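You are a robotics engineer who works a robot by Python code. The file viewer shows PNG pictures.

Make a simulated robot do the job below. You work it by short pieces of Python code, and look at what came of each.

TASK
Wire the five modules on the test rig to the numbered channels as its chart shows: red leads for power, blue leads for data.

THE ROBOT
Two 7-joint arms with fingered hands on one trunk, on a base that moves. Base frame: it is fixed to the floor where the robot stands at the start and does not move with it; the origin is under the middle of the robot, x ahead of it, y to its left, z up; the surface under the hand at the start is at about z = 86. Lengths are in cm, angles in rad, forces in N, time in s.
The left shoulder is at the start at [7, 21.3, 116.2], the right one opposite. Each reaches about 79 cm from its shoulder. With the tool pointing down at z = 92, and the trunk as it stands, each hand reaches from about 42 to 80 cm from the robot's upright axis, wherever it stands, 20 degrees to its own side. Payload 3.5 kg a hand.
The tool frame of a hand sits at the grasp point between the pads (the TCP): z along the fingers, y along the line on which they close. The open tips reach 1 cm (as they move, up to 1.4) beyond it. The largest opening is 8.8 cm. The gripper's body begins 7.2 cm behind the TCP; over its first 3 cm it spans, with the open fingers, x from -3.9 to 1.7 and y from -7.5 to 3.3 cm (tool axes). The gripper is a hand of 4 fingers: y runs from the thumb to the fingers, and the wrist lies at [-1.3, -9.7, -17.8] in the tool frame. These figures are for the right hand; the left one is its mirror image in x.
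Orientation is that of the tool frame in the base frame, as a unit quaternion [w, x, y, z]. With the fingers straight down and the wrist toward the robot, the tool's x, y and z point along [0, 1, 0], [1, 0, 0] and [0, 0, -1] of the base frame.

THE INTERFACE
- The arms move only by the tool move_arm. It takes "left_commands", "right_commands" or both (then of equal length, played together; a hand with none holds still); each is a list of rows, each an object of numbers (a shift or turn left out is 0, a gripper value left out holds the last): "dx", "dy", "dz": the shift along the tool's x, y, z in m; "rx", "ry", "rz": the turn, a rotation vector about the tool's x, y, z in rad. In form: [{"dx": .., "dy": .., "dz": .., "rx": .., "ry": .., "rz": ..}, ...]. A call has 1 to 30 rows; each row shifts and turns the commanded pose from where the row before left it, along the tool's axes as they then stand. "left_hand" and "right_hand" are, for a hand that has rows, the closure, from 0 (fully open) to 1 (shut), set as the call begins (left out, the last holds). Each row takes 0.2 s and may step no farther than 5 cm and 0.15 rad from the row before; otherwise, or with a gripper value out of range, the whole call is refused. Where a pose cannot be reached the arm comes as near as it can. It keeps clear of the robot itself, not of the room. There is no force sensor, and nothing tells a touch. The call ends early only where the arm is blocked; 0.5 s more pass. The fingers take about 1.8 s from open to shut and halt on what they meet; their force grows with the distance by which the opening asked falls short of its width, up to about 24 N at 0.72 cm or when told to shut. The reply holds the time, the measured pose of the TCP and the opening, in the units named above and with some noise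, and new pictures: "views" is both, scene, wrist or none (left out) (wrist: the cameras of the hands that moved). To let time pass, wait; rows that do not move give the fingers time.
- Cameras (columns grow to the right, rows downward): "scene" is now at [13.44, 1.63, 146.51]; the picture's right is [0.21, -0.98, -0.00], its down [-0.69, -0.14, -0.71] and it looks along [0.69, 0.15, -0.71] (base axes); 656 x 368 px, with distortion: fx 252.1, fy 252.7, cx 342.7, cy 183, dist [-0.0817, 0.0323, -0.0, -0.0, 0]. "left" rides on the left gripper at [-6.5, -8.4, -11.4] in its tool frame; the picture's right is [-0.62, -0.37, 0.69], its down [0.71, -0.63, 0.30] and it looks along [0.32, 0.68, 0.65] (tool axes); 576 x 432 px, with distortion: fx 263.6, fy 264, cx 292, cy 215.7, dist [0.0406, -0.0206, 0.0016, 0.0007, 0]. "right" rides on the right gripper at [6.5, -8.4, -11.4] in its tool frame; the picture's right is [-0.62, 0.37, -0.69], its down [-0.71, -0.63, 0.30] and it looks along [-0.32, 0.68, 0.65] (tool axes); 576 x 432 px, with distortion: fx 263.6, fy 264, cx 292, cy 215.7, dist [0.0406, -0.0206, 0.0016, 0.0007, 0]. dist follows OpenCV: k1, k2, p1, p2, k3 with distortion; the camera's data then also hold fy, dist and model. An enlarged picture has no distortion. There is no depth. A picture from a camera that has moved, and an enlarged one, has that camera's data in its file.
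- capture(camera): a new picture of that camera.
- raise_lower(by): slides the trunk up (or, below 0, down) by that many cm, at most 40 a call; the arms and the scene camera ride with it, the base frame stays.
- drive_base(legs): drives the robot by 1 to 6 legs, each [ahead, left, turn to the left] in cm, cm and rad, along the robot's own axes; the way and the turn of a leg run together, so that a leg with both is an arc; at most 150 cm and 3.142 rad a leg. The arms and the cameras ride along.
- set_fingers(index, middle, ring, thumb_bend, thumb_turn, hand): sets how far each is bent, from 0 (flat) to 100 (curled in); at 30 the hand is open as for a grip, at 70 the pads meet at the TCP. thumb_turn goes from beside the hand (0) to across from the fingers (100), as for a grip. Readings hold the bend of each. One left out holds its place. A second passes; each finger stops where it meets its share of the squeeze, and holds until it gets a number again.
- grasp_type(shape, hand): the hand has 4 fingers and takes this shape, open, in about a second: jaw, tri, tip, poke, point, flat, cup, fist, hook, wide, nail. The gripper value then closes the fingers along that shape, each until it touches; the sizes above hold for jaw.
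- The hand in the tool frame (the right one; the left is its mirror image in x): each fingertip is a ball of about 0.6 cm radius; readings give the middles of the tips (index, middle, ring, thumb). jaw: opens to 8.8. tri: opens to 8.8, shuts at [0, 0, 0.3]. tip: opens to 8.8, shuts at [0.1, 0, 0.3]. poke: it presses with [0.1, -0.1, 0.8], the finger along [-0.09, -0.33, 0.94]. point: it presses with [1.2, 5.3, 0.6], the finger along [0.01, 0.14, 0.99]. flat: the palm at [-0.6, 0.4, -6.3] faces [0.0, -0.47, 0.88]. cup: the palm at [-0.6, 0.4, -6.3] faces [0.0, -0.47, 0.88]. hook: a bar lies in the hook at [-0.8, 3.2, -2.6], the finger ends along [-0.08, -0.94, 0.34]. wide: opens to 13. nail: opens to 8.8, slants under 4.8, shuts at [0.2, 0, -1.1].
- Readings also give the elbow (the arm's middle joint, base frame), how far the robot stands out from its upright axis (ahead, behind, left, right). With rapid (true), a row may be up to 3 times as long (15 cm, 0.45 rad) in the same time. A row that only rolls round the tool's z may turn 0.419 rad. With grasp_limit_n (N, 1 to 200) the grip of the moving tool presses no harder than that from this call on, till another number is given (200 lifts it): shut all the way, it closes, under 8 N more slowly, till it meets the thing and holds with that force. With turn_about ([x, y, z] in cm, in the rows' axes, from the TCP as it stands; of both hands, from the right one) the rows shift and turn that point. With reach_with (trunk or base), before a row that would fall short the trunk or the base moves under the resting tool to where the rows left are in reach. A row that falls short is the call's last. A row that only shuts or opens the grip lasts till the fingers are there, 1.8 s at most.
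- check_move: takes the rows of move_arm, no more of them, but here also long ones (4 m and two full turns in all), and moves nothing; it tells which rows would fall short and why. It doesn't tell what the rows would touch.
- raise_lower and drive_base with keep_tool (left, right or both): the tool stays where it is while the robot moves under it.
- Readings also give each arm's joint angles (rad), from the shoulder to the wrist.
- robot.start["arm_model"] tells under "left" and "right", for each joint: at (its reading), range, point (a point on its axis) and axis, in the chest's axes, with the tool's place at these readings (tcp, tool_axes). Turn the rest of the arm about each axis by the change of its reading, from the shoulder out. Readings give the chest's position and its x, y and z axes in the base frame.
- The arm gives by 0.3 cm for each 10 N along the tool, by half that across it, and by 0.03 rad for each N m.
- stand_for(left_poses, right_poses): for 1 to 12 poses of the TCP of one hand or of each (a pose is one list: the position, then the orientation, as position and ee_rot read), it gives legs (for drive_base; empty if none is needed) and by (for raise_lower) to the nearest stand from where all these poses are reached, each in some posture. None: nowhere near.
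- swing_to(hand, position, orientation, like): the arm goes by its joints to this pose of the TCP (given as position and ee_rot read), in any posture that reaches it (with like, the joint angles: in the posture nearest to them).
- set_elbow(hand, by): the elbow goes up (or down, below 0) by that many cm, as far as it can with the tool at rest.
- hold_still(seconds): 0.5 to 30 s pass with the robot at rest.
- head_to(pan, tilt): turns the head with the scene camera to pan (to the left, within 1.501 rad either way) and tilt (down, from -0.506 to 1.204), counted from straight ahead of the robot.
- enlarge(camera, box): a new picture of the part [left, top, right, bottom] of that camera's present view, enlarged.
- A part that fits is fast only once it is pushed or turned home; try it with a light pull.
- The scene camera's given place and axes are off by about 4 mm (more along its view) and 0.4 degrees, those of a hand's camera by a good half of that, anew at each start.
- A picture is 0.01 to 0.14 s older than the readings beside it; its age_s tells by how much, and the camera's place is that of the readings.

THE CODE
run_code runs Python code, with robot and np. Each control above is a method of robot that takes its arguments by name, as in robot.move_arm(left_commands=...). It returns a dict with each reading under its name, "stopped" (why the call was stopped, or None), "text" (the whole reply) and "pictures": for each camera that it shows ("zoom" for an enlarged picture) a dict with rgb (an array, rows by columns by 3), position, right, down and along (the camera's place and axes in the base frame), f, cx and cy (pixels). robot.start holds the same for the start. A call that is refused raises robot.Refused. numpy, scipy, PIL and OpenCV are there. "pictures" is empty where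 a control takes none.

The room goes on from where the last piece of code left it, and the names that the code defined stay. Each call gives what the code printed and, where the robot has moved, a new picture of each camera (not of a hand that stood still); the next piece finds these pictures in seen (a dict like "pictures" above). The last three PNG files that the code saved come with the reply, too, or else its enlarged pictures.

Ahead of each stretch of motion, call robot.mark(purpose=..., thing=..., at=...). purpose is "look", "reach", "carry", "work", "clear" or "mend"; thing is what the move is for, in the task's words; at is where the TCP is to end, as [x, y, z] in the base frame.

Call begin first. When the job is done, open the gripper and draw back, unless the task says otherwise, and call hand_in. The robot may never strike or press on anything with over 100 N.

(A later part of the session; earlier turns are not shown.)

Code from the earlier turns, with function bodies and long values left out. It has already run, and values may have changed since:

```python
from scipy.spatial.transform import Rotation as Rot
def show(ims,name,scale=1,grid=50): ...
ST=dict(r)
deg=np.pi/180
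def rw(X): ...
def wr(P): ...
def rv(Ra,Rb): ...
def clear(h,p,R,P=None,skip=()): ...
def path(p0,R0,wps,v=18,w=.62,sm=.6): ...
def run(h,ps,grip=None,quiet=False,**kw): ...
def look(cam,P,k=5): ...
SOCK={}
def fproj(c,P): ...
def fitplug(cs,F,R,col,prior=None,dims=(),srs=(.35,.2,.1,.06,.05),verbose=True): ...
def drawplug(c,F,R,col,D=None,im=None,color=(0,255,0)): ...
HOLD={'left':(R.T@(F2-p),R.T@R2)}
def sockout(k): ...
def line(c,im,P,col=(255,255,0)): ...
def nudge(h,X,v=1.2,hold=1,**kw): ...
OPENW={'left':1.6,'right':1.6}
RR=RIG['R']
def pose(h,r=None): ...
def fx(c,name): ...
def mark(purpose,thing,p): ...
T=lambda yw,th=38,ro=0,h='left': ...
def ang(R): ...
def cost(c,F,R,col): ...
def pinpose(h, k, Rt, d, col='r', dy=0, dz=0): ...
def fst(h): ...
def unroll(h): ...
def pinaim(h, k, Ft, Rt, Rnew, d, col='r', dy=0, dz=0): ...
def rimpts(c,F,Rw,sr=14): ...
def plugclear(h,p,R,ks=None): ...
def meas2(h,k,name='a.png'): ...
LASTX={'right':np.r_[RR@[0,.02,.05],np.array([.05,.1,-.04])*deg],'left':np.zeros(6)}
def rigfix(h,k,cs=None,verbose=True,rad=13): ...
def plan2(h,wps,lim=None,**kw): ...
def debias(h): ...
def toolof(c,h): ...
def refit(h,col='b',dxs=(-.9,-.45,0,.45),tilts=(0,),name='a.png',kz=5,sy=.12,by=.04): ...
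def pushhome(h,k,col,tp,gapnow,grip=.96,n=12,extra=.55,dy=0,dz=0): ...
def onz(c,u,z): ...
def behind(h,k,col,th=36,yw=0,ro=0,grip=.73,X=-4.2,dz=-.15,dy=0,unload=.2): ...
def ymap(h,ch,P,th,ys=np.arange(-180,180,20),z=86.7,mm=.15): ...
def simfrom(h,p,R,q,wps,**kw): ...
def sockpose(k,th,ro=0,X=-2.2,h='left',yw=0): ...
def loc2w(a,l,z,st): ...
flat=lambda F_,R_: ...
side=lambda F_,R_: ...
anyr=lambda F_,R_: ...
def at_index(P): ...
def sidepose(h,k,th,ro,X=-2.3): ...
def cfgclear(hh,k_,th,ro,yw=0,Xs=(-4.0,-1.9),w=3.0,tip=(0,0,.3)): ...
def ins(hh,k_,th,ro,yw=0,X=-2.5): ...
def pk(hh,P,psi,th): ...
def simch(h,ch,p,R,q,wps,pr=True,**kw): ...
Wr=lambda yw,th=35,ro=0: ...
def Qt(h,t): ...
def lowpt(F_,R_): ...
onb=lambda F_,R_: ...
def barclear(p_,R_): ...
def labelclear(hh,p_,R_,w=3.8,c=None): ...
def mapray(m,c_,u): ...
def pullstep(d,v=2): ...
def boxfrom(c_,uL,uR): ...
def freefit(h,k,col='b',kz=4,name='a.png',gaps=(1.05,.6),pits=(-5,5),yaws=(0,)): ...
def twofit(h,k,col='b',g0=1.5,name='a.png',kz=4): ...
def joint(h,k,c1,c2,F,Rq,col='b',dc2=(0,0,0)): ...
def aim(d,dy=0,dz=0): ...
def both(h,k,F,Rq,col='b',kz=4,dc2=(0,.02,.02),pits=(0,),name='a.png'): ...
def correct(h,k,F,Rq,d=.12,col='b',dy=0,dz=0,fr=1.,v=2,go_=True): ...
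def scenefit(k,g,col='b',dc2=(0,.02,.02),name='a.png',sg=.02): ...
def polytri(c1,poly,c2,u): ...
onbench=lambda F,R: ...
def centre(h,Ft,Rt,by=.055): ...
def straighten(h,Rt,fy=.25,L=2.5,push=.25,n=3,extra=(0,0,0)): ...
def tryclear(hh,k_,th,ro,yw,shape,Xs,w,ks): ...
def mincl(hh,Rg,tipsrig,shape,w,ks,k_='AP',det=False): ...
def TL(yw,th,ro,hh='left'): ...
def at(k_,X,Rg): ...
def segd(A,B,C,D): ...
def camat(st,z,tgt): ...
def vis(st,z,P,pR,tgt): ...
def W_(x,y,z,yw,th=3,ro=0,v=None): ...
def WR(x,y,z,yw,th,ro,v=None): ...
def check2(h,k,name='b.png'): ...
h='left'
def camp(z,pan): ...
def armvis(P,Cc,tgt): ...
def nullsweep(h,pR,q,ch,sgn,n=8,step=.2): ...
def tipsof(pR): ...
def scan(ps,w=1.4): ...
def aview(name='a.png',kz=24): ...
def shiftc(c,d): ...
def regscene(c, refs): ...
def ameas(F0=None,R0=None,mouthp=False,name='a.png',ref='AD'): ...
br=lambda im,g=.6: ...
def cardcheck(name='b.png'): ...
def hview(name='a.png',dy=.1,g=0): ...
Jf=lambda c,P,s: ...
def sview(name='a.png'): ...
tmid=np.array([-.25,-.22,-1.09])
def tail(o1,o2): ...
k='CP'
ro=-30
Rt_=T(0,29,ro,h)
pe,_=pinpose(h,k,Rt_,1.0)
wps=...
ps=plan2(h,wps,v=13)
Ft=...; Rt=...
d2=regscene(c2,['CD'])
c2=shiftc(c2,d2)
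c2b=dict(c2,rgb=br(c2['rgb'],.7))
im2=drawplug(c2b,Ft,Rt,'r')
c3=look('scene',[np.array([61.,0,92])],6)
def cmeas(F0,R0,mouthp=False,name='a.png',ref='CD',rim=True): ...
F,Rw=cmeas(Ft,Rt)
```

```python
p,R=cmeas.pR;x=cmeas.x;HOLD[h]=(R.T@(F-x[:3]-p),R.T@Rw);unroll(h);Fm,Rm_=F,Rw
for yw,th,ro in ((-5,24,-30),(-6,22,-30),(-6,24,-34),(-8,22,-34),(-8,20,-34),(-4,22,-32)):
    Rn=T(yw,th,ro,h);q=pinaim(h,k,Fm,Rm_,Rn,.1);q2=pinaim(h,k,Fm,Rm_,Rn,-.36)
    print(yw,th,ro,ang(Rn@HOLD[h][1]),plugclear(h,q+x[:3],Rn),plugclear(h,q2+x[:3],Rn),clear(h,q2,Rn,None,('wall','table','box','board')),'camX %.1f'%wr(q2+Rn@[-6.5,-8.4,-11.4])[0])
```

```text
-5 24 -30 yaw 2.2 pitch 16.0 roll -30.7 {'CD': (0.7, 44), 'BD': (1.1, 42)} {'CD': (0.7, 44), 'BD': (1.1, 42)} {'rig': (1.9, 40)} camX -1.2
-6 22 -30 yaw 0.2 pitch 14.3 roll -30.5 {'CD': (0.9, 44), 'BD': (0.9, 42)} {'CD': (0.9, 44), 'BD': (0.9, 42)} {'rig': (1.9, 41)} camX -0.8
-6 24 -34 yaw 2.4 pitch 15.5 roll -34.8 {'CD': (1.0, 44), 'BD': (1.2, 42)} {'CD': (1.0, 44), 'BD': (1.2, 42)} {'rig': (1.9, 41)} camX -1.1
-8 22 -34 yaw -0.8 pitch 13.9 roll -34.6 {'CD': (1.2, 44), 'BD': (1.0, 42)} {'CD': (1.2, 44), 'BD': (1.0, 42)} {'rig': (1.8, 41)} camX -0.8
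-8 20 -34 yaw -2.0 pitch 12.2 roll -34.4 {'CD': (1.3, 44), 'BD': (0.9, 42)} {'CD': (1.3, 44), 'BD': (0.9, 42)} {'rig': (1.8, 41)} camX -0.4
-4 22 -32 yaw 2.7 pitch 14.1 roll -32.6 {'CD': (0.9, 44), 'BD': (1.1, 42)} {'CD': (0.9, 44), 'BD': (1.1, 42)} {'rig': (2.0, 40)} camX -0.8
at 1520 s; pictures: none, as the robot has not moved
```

```python
Rn=T(-6,23,-34,h);q=pinaim(h,k,Fm,Rm_,Rn,.22);p0,R0=pose(h)
mark('work','red plug into module C power',q+RR@[.7,0,0])
run(h,path(p0,R0,[(q,Rn)],v=2,w=.25,sm=.3)+[(q,Rn)]*2);fst(h)
p0,R0=pose(h);F,Rw=cmeas(p0+R0@HOLD[h][0]+x[:3],R0@HOLD[h][1])
```

```text
t 1522.0 left [ 72.57   6.86 100.65] err [-0.01 -0.05 -0.08] [ 0.4 -0.1 -0.2] open 0.77 q [ 2.31  0.59  0.55  1.56  0.94 -0.28  1.33] chest z 118.04
 open 0.77 tips [[-0.29, 0.78, -0.99], [-0.22, -1.15, -1.17]] dist 1.94 bend [74.0, 100.0, 100.0, 50.0, 100.0] t 1522.0
few matches 1
 (face match failed, last correction used)
  100 39 front [-1.26  0.06 -0.26] ball [-0.58  0.12 -0.09] yaw 5.2 pitch 14.4 roll -36.1
  100 38 front [-1.26  0.06 -0.26] ball [-0.58  0.12 -0.08] yaw 5.2 pitch 14.5 roll -36.2
  99 38 front [-1.25  0.06 -0.24] ball [-0.58  0.12 -0.06] yaw 5.2 pitch 14.7 roll -36.1
  97 39 front [-1.26  0.06 -0.24] ball [-0.58  0.12 -0.06] yaw 5.2 pitch 14.6 roll -35.6
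  tips mid [-3.34 -0.13 -0.79] tips on plug [[-2.1, 0.96, -0.07], [-2.21, -0.97, 0.09]] {'CD': (1.1, 44), 'BD': (1.1, 42)}
at 1522 s; pictures: scene, left, a.png
```

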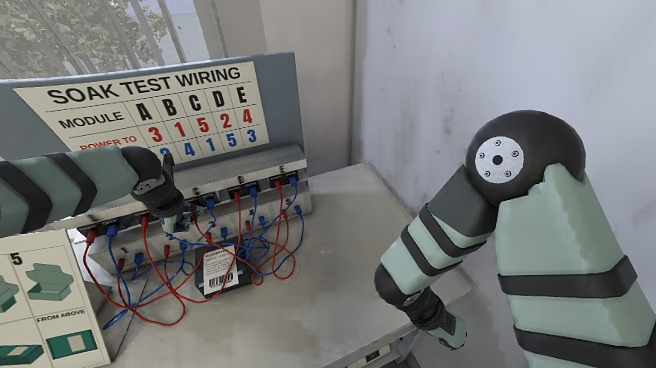

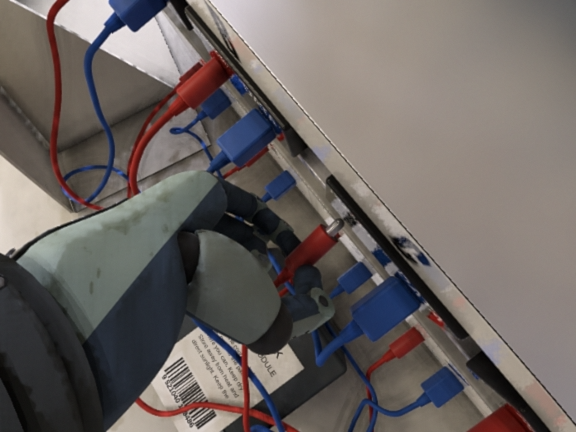

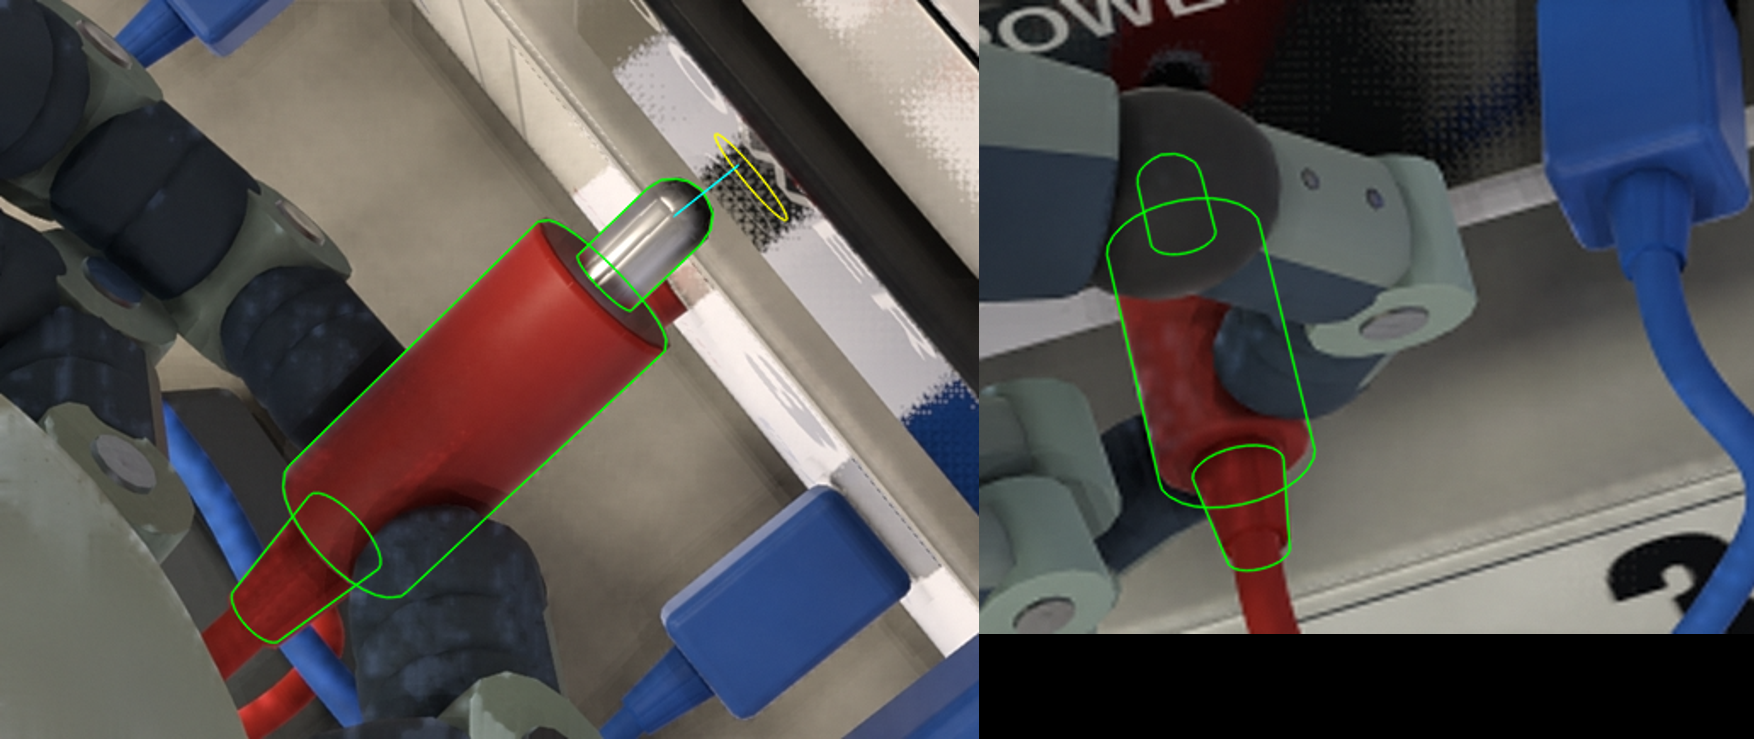

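```python
def regplugs(h,refs):
    cs=[look(h,[rw(SOCK[kk]+[-1.6,0,0])],4.5) for kk in refs];C=cs[0]['position'];A=[];y=[]
    for kk,c in zip(refs,cs):
        assert np.allclose(c['position'],C,atol=1e-6)
        col='b' if kk[1]=='D' else 'r';S0=rw(SOCK[kk]);v=S0-RR[:,0]*1.4-C;v/=np.linalg.norm(v)
        F,R,_=fitplug([c],S0,RR,col,prior=lambda F,R:np.r_[rv(RR,R)/.01,(F-S0)@v/.003],srs=(.3,.2,.1,.06,.04),verbose=False)
        P=np.eye(3)-np.outer(v,v);A.append(P);y.append(P@(S0-F));print('   ',kk,((S0-F)@RR).round(2),round(cost(c,F,R,col)))
    A.append(np.eye(3)*.15);y.append(LASTX[h][:3]*.15);d=np.linalg.lstsq(np.vstack(A),np.concatenate(y),rcond=None)[0];print('  hand shift',(d@RR).round(2));return d
_rf=rigfix
def rigfix2(h,k,verbose=False,refs=('BD','CD')):
    x=np.r_[regplugs(h,refs),0,0,0];return (lambda c:shiftc(fx(c,h),x[:3])),x
rigfix=rigfix2
F,Rw=cmeas(F,Rw)
```

```text
BD [0.09 0.02 0.01] 125
    CD [-0.1   0.09 -0.03] 124
  hand shift [-0.01  0.07 -0.07]
  100 38 front [-1.19  0.09 -0.35] ball [-0.51  0.15 -0.17] yaw 5.2 pitch 14.7 roll -36.5
  99 38 front [-1.18  0.09 -0.35] ball [-0.51  0.15 -0.17] yaw 5.2 pitch 14.8 roll -35.8
  97 39 front [-1.19  0.09 -0.34] ball [-0.51  0.15 -0.17] yaw 5.2 pitch 14.7 roll -35.8
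  98 38 front [-1.19  0.09 -0.35] ball [-0.51  0.15 -0.18] yaw 5.2 pitch 14.6 roll -36.5
  tips mid [-3.27 -0.07 -0.93] tips on plug [[-2.12, 1.01, -0.09], [-2.22, -0.92, 0.07]] {'CD': (1.0, 44), 'BD': (1.1, 42)}
at 1522 s; pictures: a.png
```

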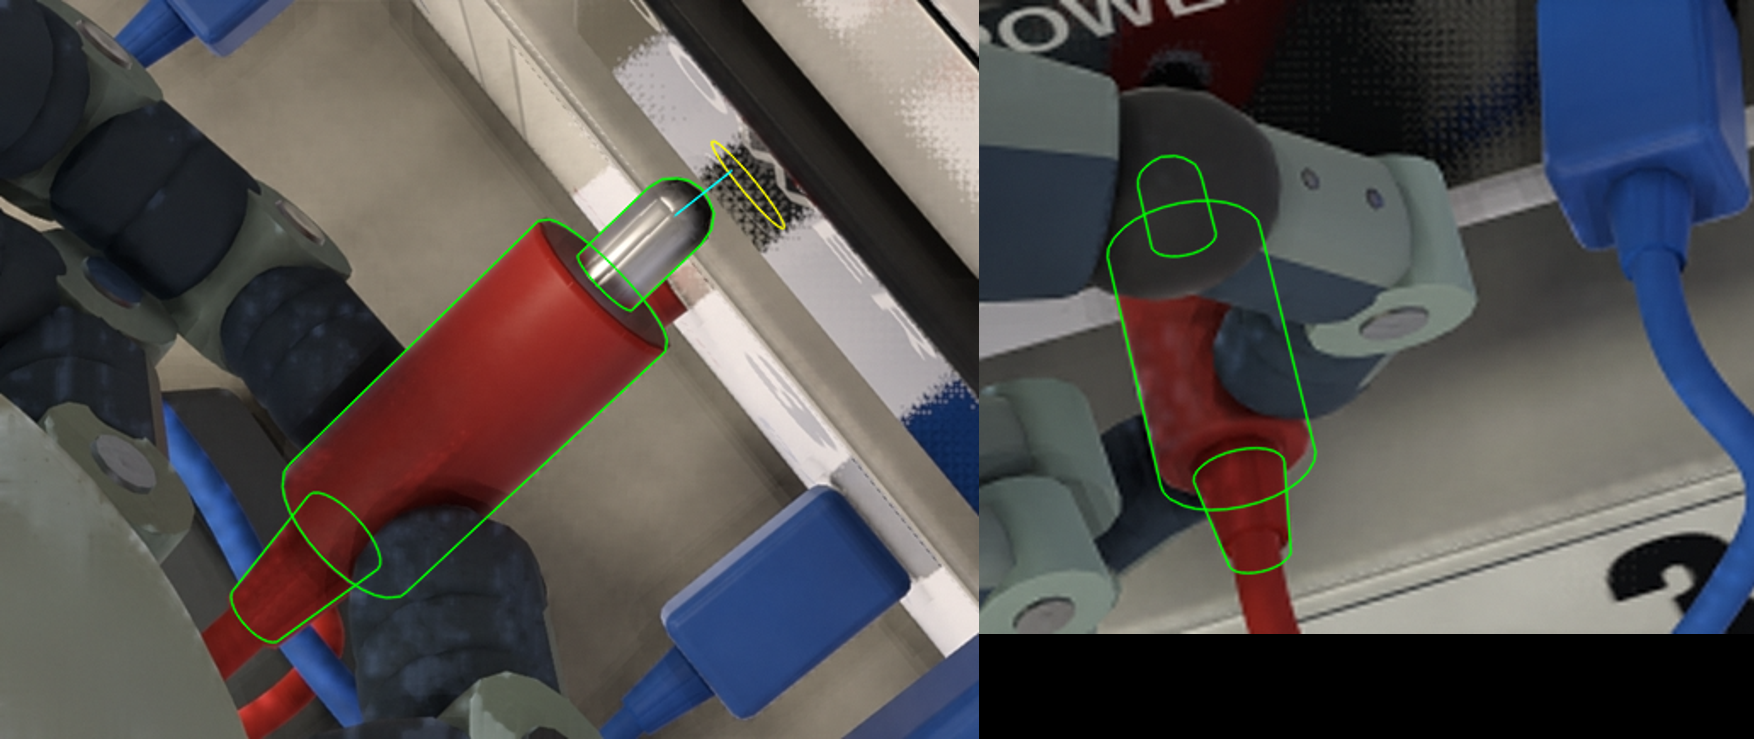

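```python
cR=look('scene',[rw(SOCK['CD']+[-1.8,0,0])],24);d2=regscene(cR,['CD']);print((d2@RR).round(3));cR=shiftc(cR,d2)
c2=shiftc(look('scene',[F-Rw[:,0]*2.3],30),d2);c2b=dict(c2,rgb=br(c2['rgb'],.6));p,R=cmeas.pR;Cc=p+R@[-6.5,-8.4,-11.4];v=Cc-F;v/=np.linalg.norm(v);print((v@RR).round(2))
ims=[drawplug(c2b,F+v*t,Rw,'r')[:,190:-190] for t in (0.1,.2,.3)]+[c2b['rgb'][:,190:-190]]
show(ims,'a.png',scale=1.75,grid=0);show([drawplug(cR,rw(SOCK['CD']),RR,'b')],'b.png',scale=1.5,grid=0)
```

```text
[-0.004 -0.048 -0.018]
[-0.03 -0.03  1.  ]
at 1522 s; pictures: a.png, b.png
```

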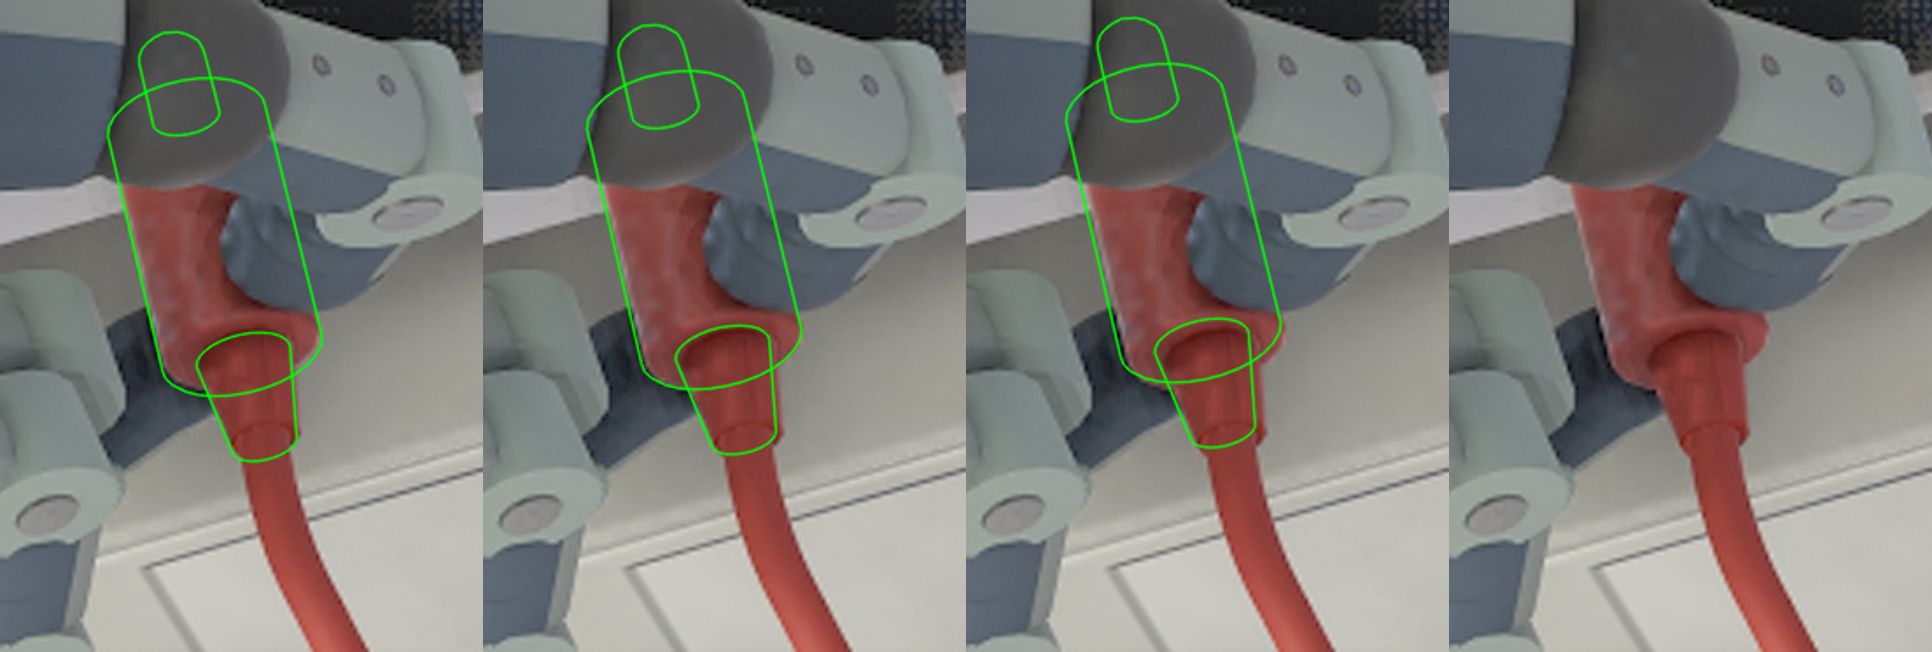

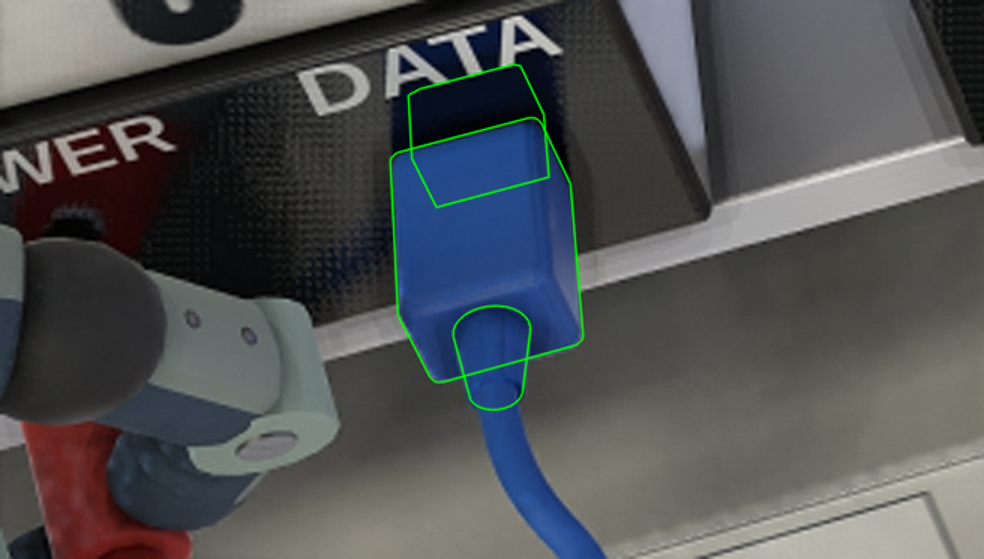

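```python
p,R=pose(h);a=p+RR@[.12,-.13,0];q=p+RR@[.6,-.12,.03]
run(h,path(p,R,[(a,R),(q,R)],v=.8,sm=.2)+[(q,R)],grasp_limit_n=9);fst(h)
F,Rw=cmeas(F+v*.17+RR@[.55,-.12,0],Rw)
```

```text
t 1523.7 left [ 73.07   6.81 100.7 ] err [-0.11  0.01  0.02] [-0.   0.1 -0. ] open 0.78 q [ 2.3   0.58  0.55  1.53  0.93 -0.29  1.32] chest z 117.91
 open 0.78 tips [[-0.29, 0.78, -0.99], [-0.22, -1.15, -1.17]] dist 1.94 bend [74.0, 100.0, 100.0, 50.0, 100.0] t 1523.7
    BD [0.05 0.   0.  ] 132
    CD [-0.09  0.04 -0.01] 97
  hand shift [-0.02  0.03 -0.04]
  98 42 front [-0.75 -0.08 -0.39] ball [-0.07 -0.03 -0.22] yaw 4.4 pitch 13.8 roll -36.0
  98 42 front [-0.75 -0.08 -0.38] ball [-0.07 -0.03 -0.21] yaw 4.4 pitch 13.9 roll -36.0
  98 41 front [-0.75 -0.08 -0.39] ball [-0.07 -0.03 -0.22] yaw 4.3 pitch 13.9 roll -36.7
  97 41 front [-0.75 -0.08 -0.39] ball [-0.07 -0.03 -0.22] yaw 4.3 pitch 13.8 roll -36.7
  tips mid [-2.77 -0.2  -0.94] tips on plug [[-2.04, 1.02, -0.11], [-2.15, -0.91, 0.05]] {'CD': (0.9, 44), 'BD': (1.2, 42)}
at 1524 s; pictures: scene, left, a.png
```

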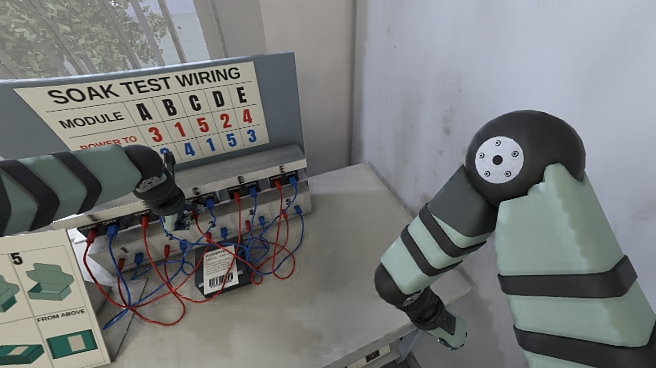

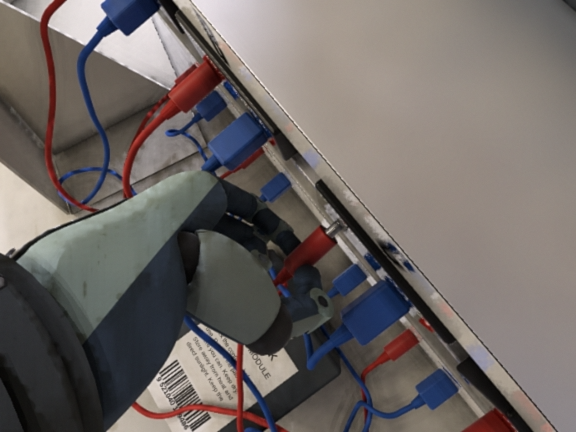

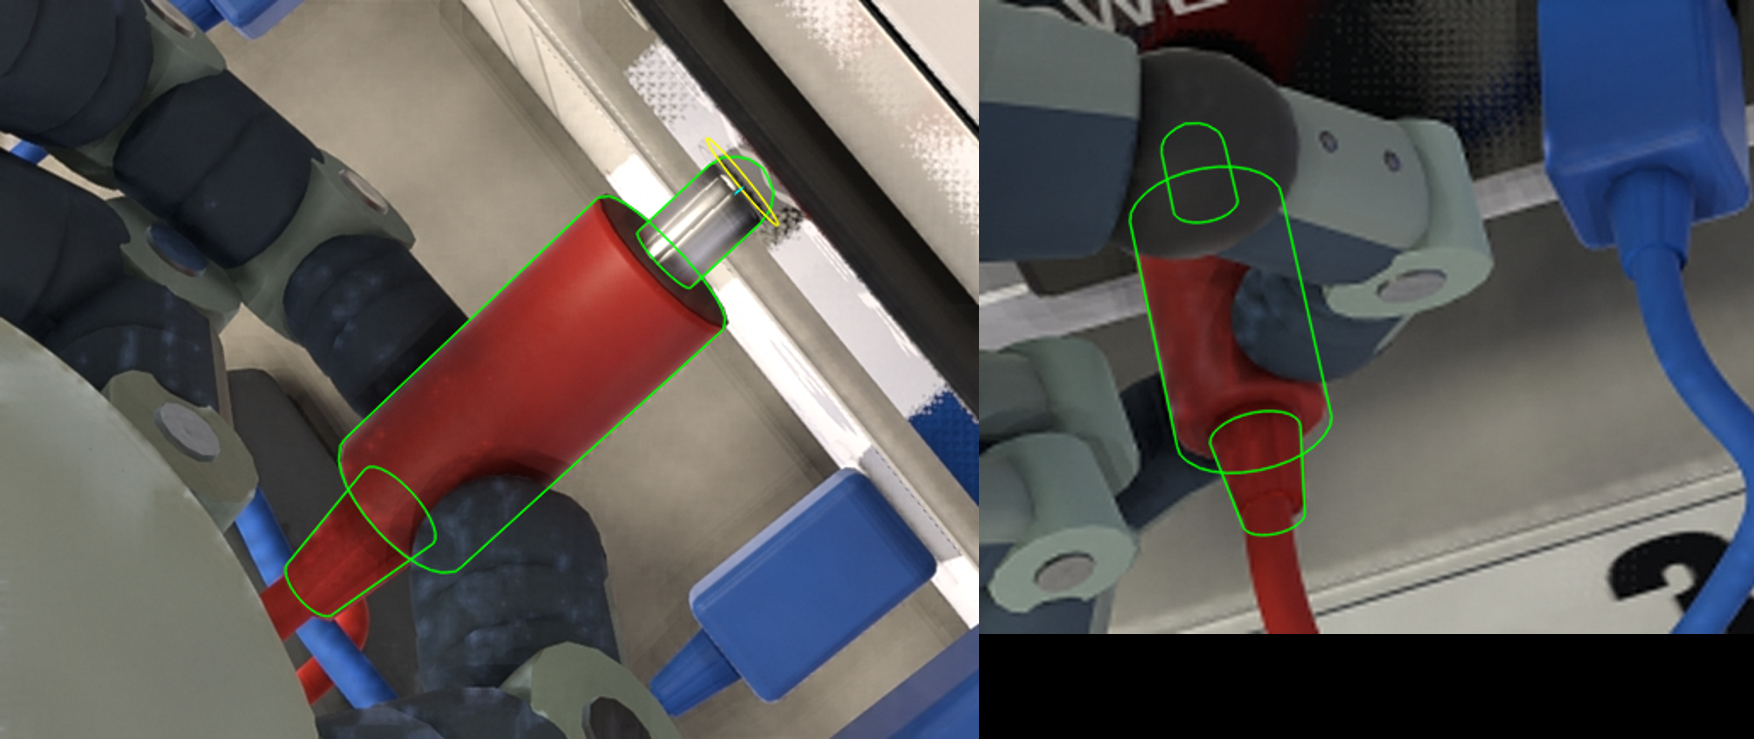

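```python
o=straighten(h,Rw,fy=-.3,L=2.8,push=.3,n=5)
run(h,o+[o[-1]],grasp_limit_n=9);fst(h)
F,Rw=cmeas(rw(SOCK[k]+[-.55,0,0]),RR,mouthp=True)
```

```text
tips move [0.21 0.21 0.67] {'rig': (1.9, 40), 'board': (12.9, 9), 'box': (6.7, 46)} {'CD': (1.5, 44), 'BD': (1.1, 42)} [0.   0.51] camX -1.0
t 1525.1 left [ 73.3    7.12 101.31] err [-0.02  0.09 -0.08] [-0.  -0.2 -0.1] open 0.72 q [ 2.3   0.58  0.57  1.53  0.96 -0.28  1.42] chest z 117.91
 open 0.72 tips [[-0.29, 0.78, -0.99], [-0.22, -1.15, -1.17]] dist 1.94 bend [74.0, 100.0, 100.0, 50.0, 100.0] t 1525.1
    BD [-0.02 -0.05 -0.02] 138
    CD [-0.08  0.   -0.  ] 128
  hand shift [-0.05 -0.02 -0.07]
  102 49 front [-0.59 -0.03 -0.05] ball [ 0.11 -0.02 -0.02] yaw 0.8 pitch 3.0 roll 0.0
  103 49 front [-0.59 -0.03 -0.05] ball [ 0.11 -0.02 -0.01] yaw 0.8 pitch 3.0 roll -0.0
  102 49 front [-0.59 -0.03 -0.05] ball [ 0.11 -0.02 -0.02] yaw 0.8 pitch 3.0 roll -0.0
  104 46 front [-0.59 -0.03 -0.05] ball [ 0.11 -0.02 -0.02] yaw 0.8 pitch 3.0 roll 0.0
  tips mid [-2.56 -0.   -0.3 ] tips on plug [[-1.93, 0.79, -0.77], [-2.04, -0.69, 0.48]] {'CD': (1.5, 44), 'BD': (1.0, 42)}
at 1525 s; pictures: scene, left, a.png
```

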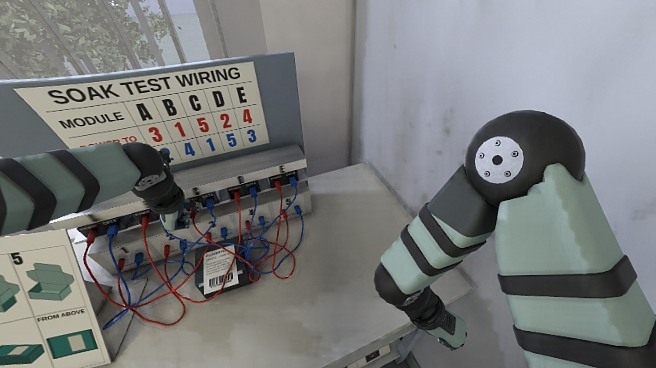

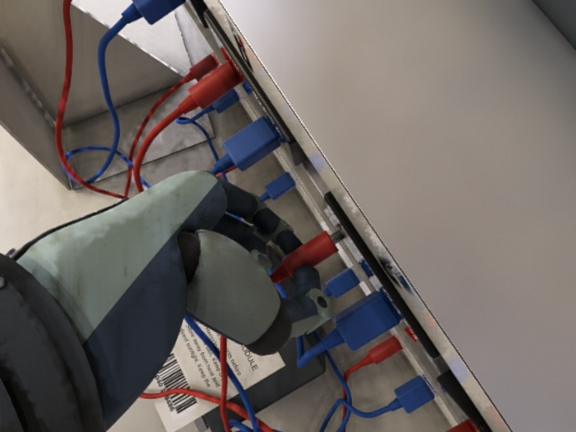

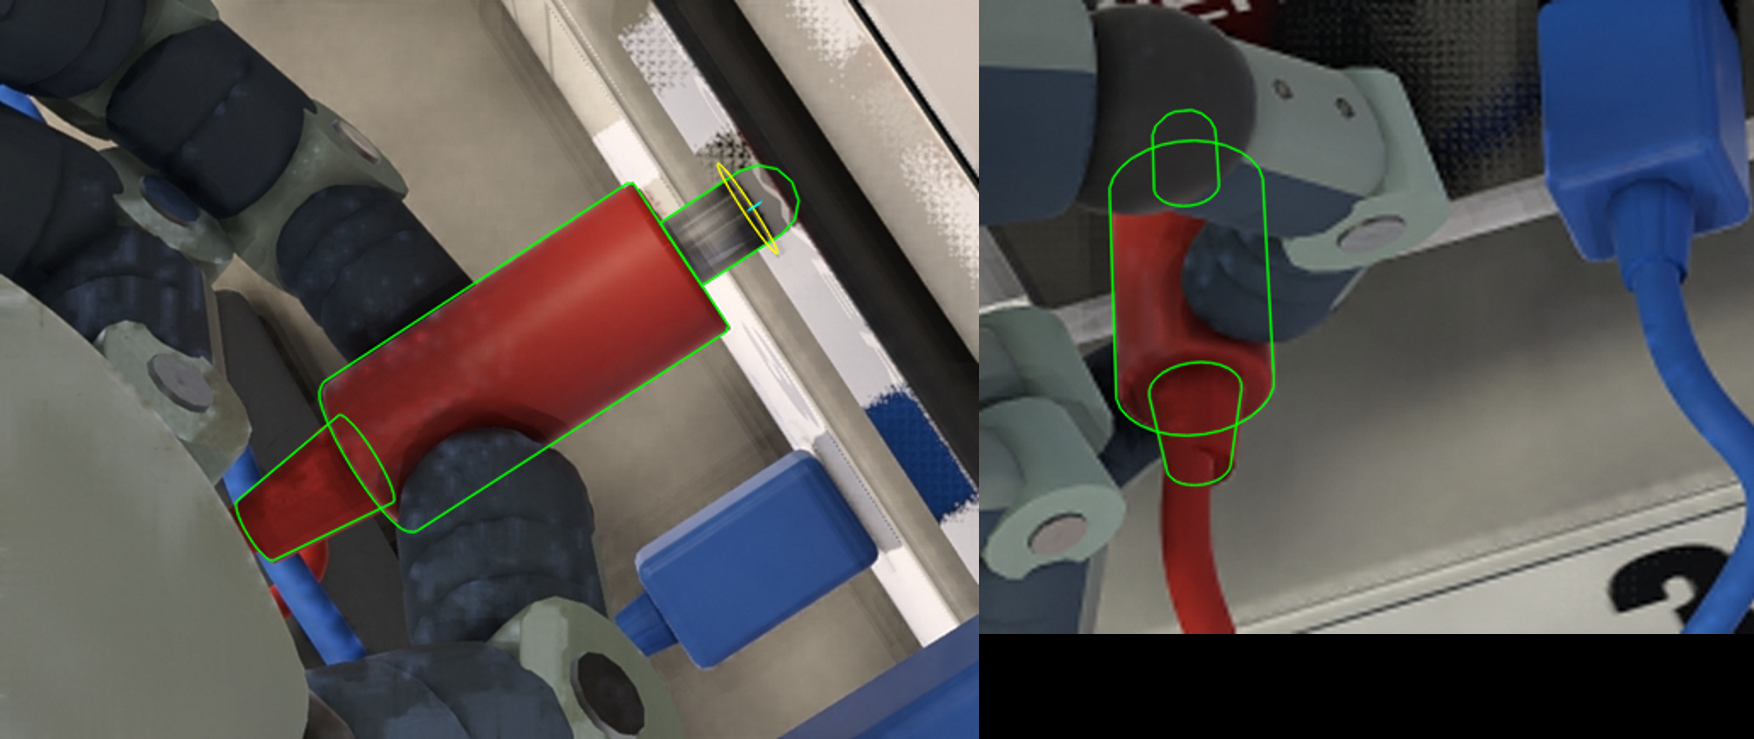

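```python
nudge(h,[.33,.0,.1],v=.8,hold=2,grasp_limit_n=10);fst(h)
F,Rw=cmeas(rw(SOCK[k]+[-.5,0,0]),RR,mouthp=True)
```

```text
t 1526.5 left [ 73.41   7.09 101.37] err [-0.22 -0.06 -0.04] [ 0.1 -0.1 -0.2] open 0.76 q [ 2.3   0.58  0.57  1.52  0.96 -0.29  1.42] chest z 117.97
 open 0.76 tips [[-0.34, 0.84, -1.05], [-0.11, -1.26, -1.21]] dist 2.12 bend [74.0, 100.0, 100.0, 50.0, 100.0] t 1526.5
    BD [-0.01  0.08  0.04] 126
    CD [-0.15  0.03 -0.01] 123
  hand shift [-0.08  0.06  0.08]
  99 47 front [-0.58  0.01 -0.02] ball [ 0.12  0.   -0.03] yaw -0.7 pitch -0.8 roll 0.0
  97 49 front [-0.58  0.01 -0.02] ball [ 0.12  0.   -0.03] yaw -0.7 pitch -0.9 roll -0.0
  96 49 front [-0.58  0.01 -0.02] ball [ 0.12  0.   -0.03] yaw -0.7 pitch -0.8 roll -0.0
  95 49 front [-0.58  0.01 -0.02] ball [ 0.12  0.   -0.03] yaw -0.7 pitch -0.8 roll 0.0
  tips mid [-2.49  0.07 -0.09] tips on plug [[-1.77, 0.87, -0.73], [-2.05, -0.8, 0.54]] {'CD': (1.7, 44), 'BD': (0.9, 42)}
at 1526 s; pictures: scene, a.png
```

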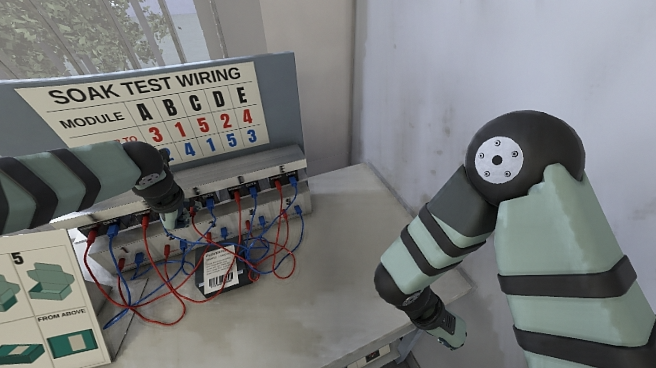

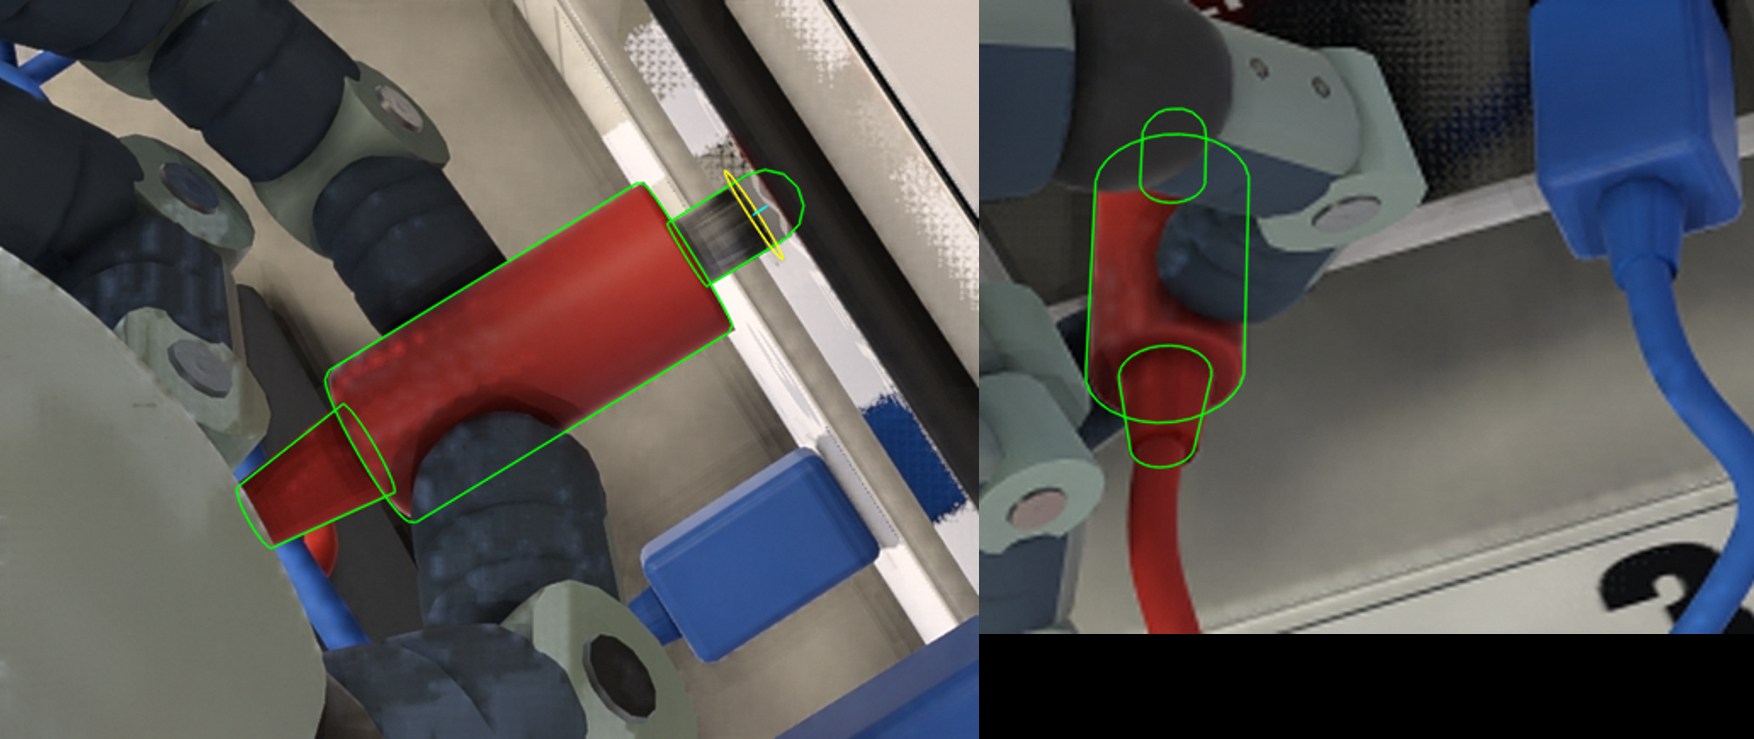

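```python
p,R=pose(h);Rn=T(6,28,-30,h);OPENW[h]=2.0
q=rw(SOCK[k]+[-4.02,-.05,-.12])-Rn@tmid;u=p+RR@[-.25,0,0];print((RR.T@(q-p)).round(2),plugclear(h,q,Rn),plugclear(h,q+RR@[.8,0,0],Rn),clear(h,q+RR@[.8,0,0],Rn,None,('wall','table','box')))
qc=q+RR@[-.25,0,0]
mark('work','red plug in module C power: push it home from behind',q)
run(h,[(u,R)]*3+path(u,R,[(qc,Rn)],v=2.5,w=.35,sm=.3)+[(qc,Rn)],grip=.795,grasp_limit_n=10);fst(h)
F,Rw=cmeas(rw(SOCK[k]+[-.55,0,0]),RR,mouthp=True,rim=False)
```

```text
[-1.46  0.2   0.05] {'CD': (1.3, 44), 'BD': (1.5, 42)} {'CD': (1.2, 44), 'BD': (1.1, 42)} {'rig': (2.6, 43), 'board': (14.8, 9)}
t 1528.6 left [ 72.05   7.19 101.6 ] err [0.36 0.07 0.18] [-0.1 -0.2  0.2] open 1.9 q [ 2.31  0.49  0.58  1.61  1.08 -0.2   1.64] chest z 117.88
 open 1.9 tips [[-0.18, 1.48, -1.1], [-0.24, -1.65, -1.21]] dist 3.13 bend [72.0, 93.0, 95.0, 50.0, 100.0] t 1528.6
    BD [-0.07  0.05  0.01] 122
    CD [-0.09  0.11 -0.04] 136
  hand shift [-0.07  0.09 -0.06]
  155 14 front [-0.5  -0.04 -0.05] ball [ 0.2  -0.01 -0.02] yaw 2.4 pitch 2.4 roll 0.0
  153 14 front [-0.5  -0.04 -0.05] ball [ 0.2  -0.01 -0.02] yaw 2.4 pitch 2.4 roll 0.1
  152 15 front [-0.5  -0.04 -0.05] ball [ 0.2  -0.01 -0.02] yaw 2.4 pitch 2.4 roll -0.1
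  152 13 front [-0.5  -0.04 -0.05] ball [ 0.2  -0.01 -0.02] yaw 2.4 pitch 2.4 roll -0.1
  tips mid [-3.99  0.25 -0.05] tips on plug [[-3.58, 1.76, -0.69], [-3.36, -0.89, 0.97]] {'CD': (1.4, 44), 'BD': (1.3, 42)}
at 1529 s; pictures: scene, left, a.png
```

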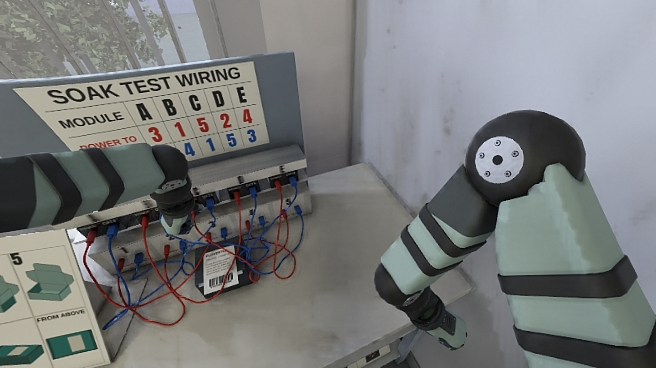

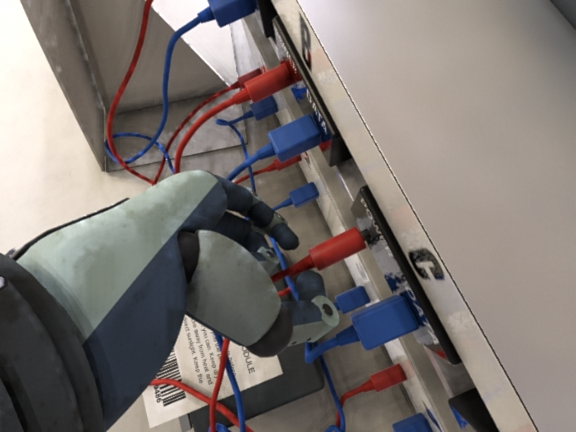

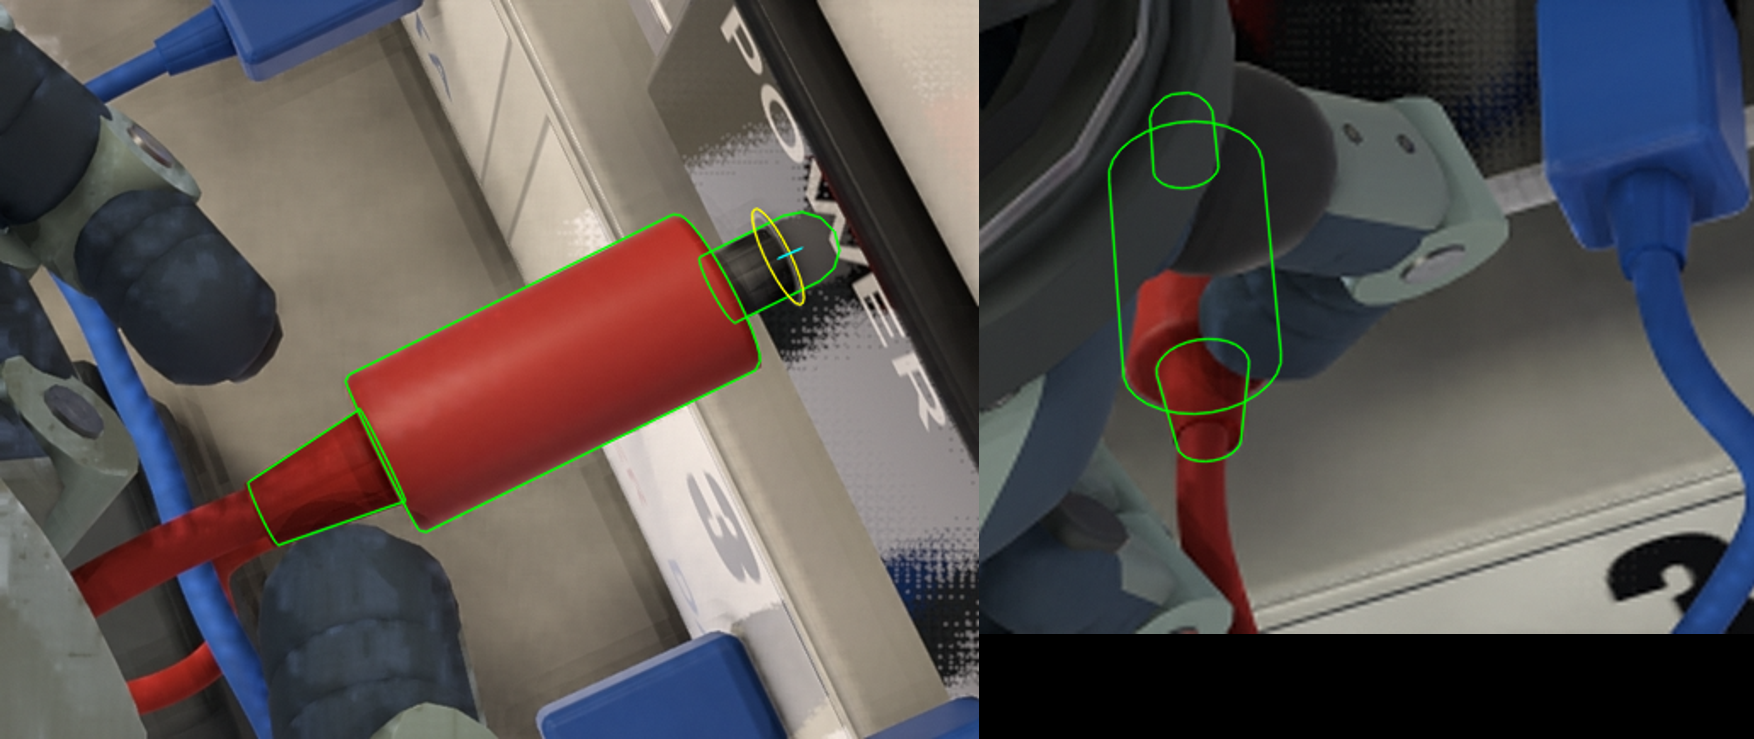

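```python
p,R=pose(h);q=p+RR@[0,-.16,-.08]
run(h,[(q,R)]*2);p,R=pose(h);run(h,[(p,R)]*5,grip=1.0,grasp_limit_n=18);fst(h)
F,Rw=cmeas(F,Rw,mouthp=True,rim=False)
```

```text
t 1529.2 left [ 71.95   7.09 101.45] err [-0.12  0.06 -0.07] [0.1 0.3 0.1] open 1.9 q [ 2.31  0.49  0.58  1.61  1.08 -0.2   1.64] chest z 117.88
t 1531.4 left [ 71.9    7.1  101.48] err [-0.05  0.01  0.03] [-0.1 -0.3 -0. ] open 0.02 q [ 2.31  0.49  0.58  1.61  1.08 -0.2   1.64] chest z 117.88
 open 0.02 tips [[-0.23, 0.36, -0.89], [-0.21, -1.04, -1.03]] dist 1.41 bend [75.0, 100.0, 100.0, 50.0, 100.0] t 1531.4
    BD [0.04 0.11 0.07] 136
    CD [ 0.    0.08 -0.02] 133
  hand shift [0.01 0.1  0.08]
  126 8 front [-0.51 -0.08 -0.09] ball [ 0.18 -0.02 -0.03] yaw 4.6 pitch 4.9 roll -0.4
  125 8 front [-0.51 -0.08 -0.09] ball [ 0.18 -0.02 -0.03] yaw 4.6 pitch 4.9 roll 0.2
  123 8 front [-0.51 -0.08 -0.09] ball [ 0.18 -0.02 -0.03] yaw 4.6 pitch 4.9 roll 0.2
  123 8 front [-0.51 -0.08 -0.09] ball [ 0.18 -0.02 -0.03] yaw 4.6 pitch 4.9 roll -0.4
  tips mid [-3.91 -0.19 -0.1 ] tips on plug [[-3.39, 0.74, -0.11], [-3.39, -0.43, 0.68]] {'CD': (1.3, 44), 'BD': (1.4, 42)}
at 1531 s; pictures: scene, left, a.png
```

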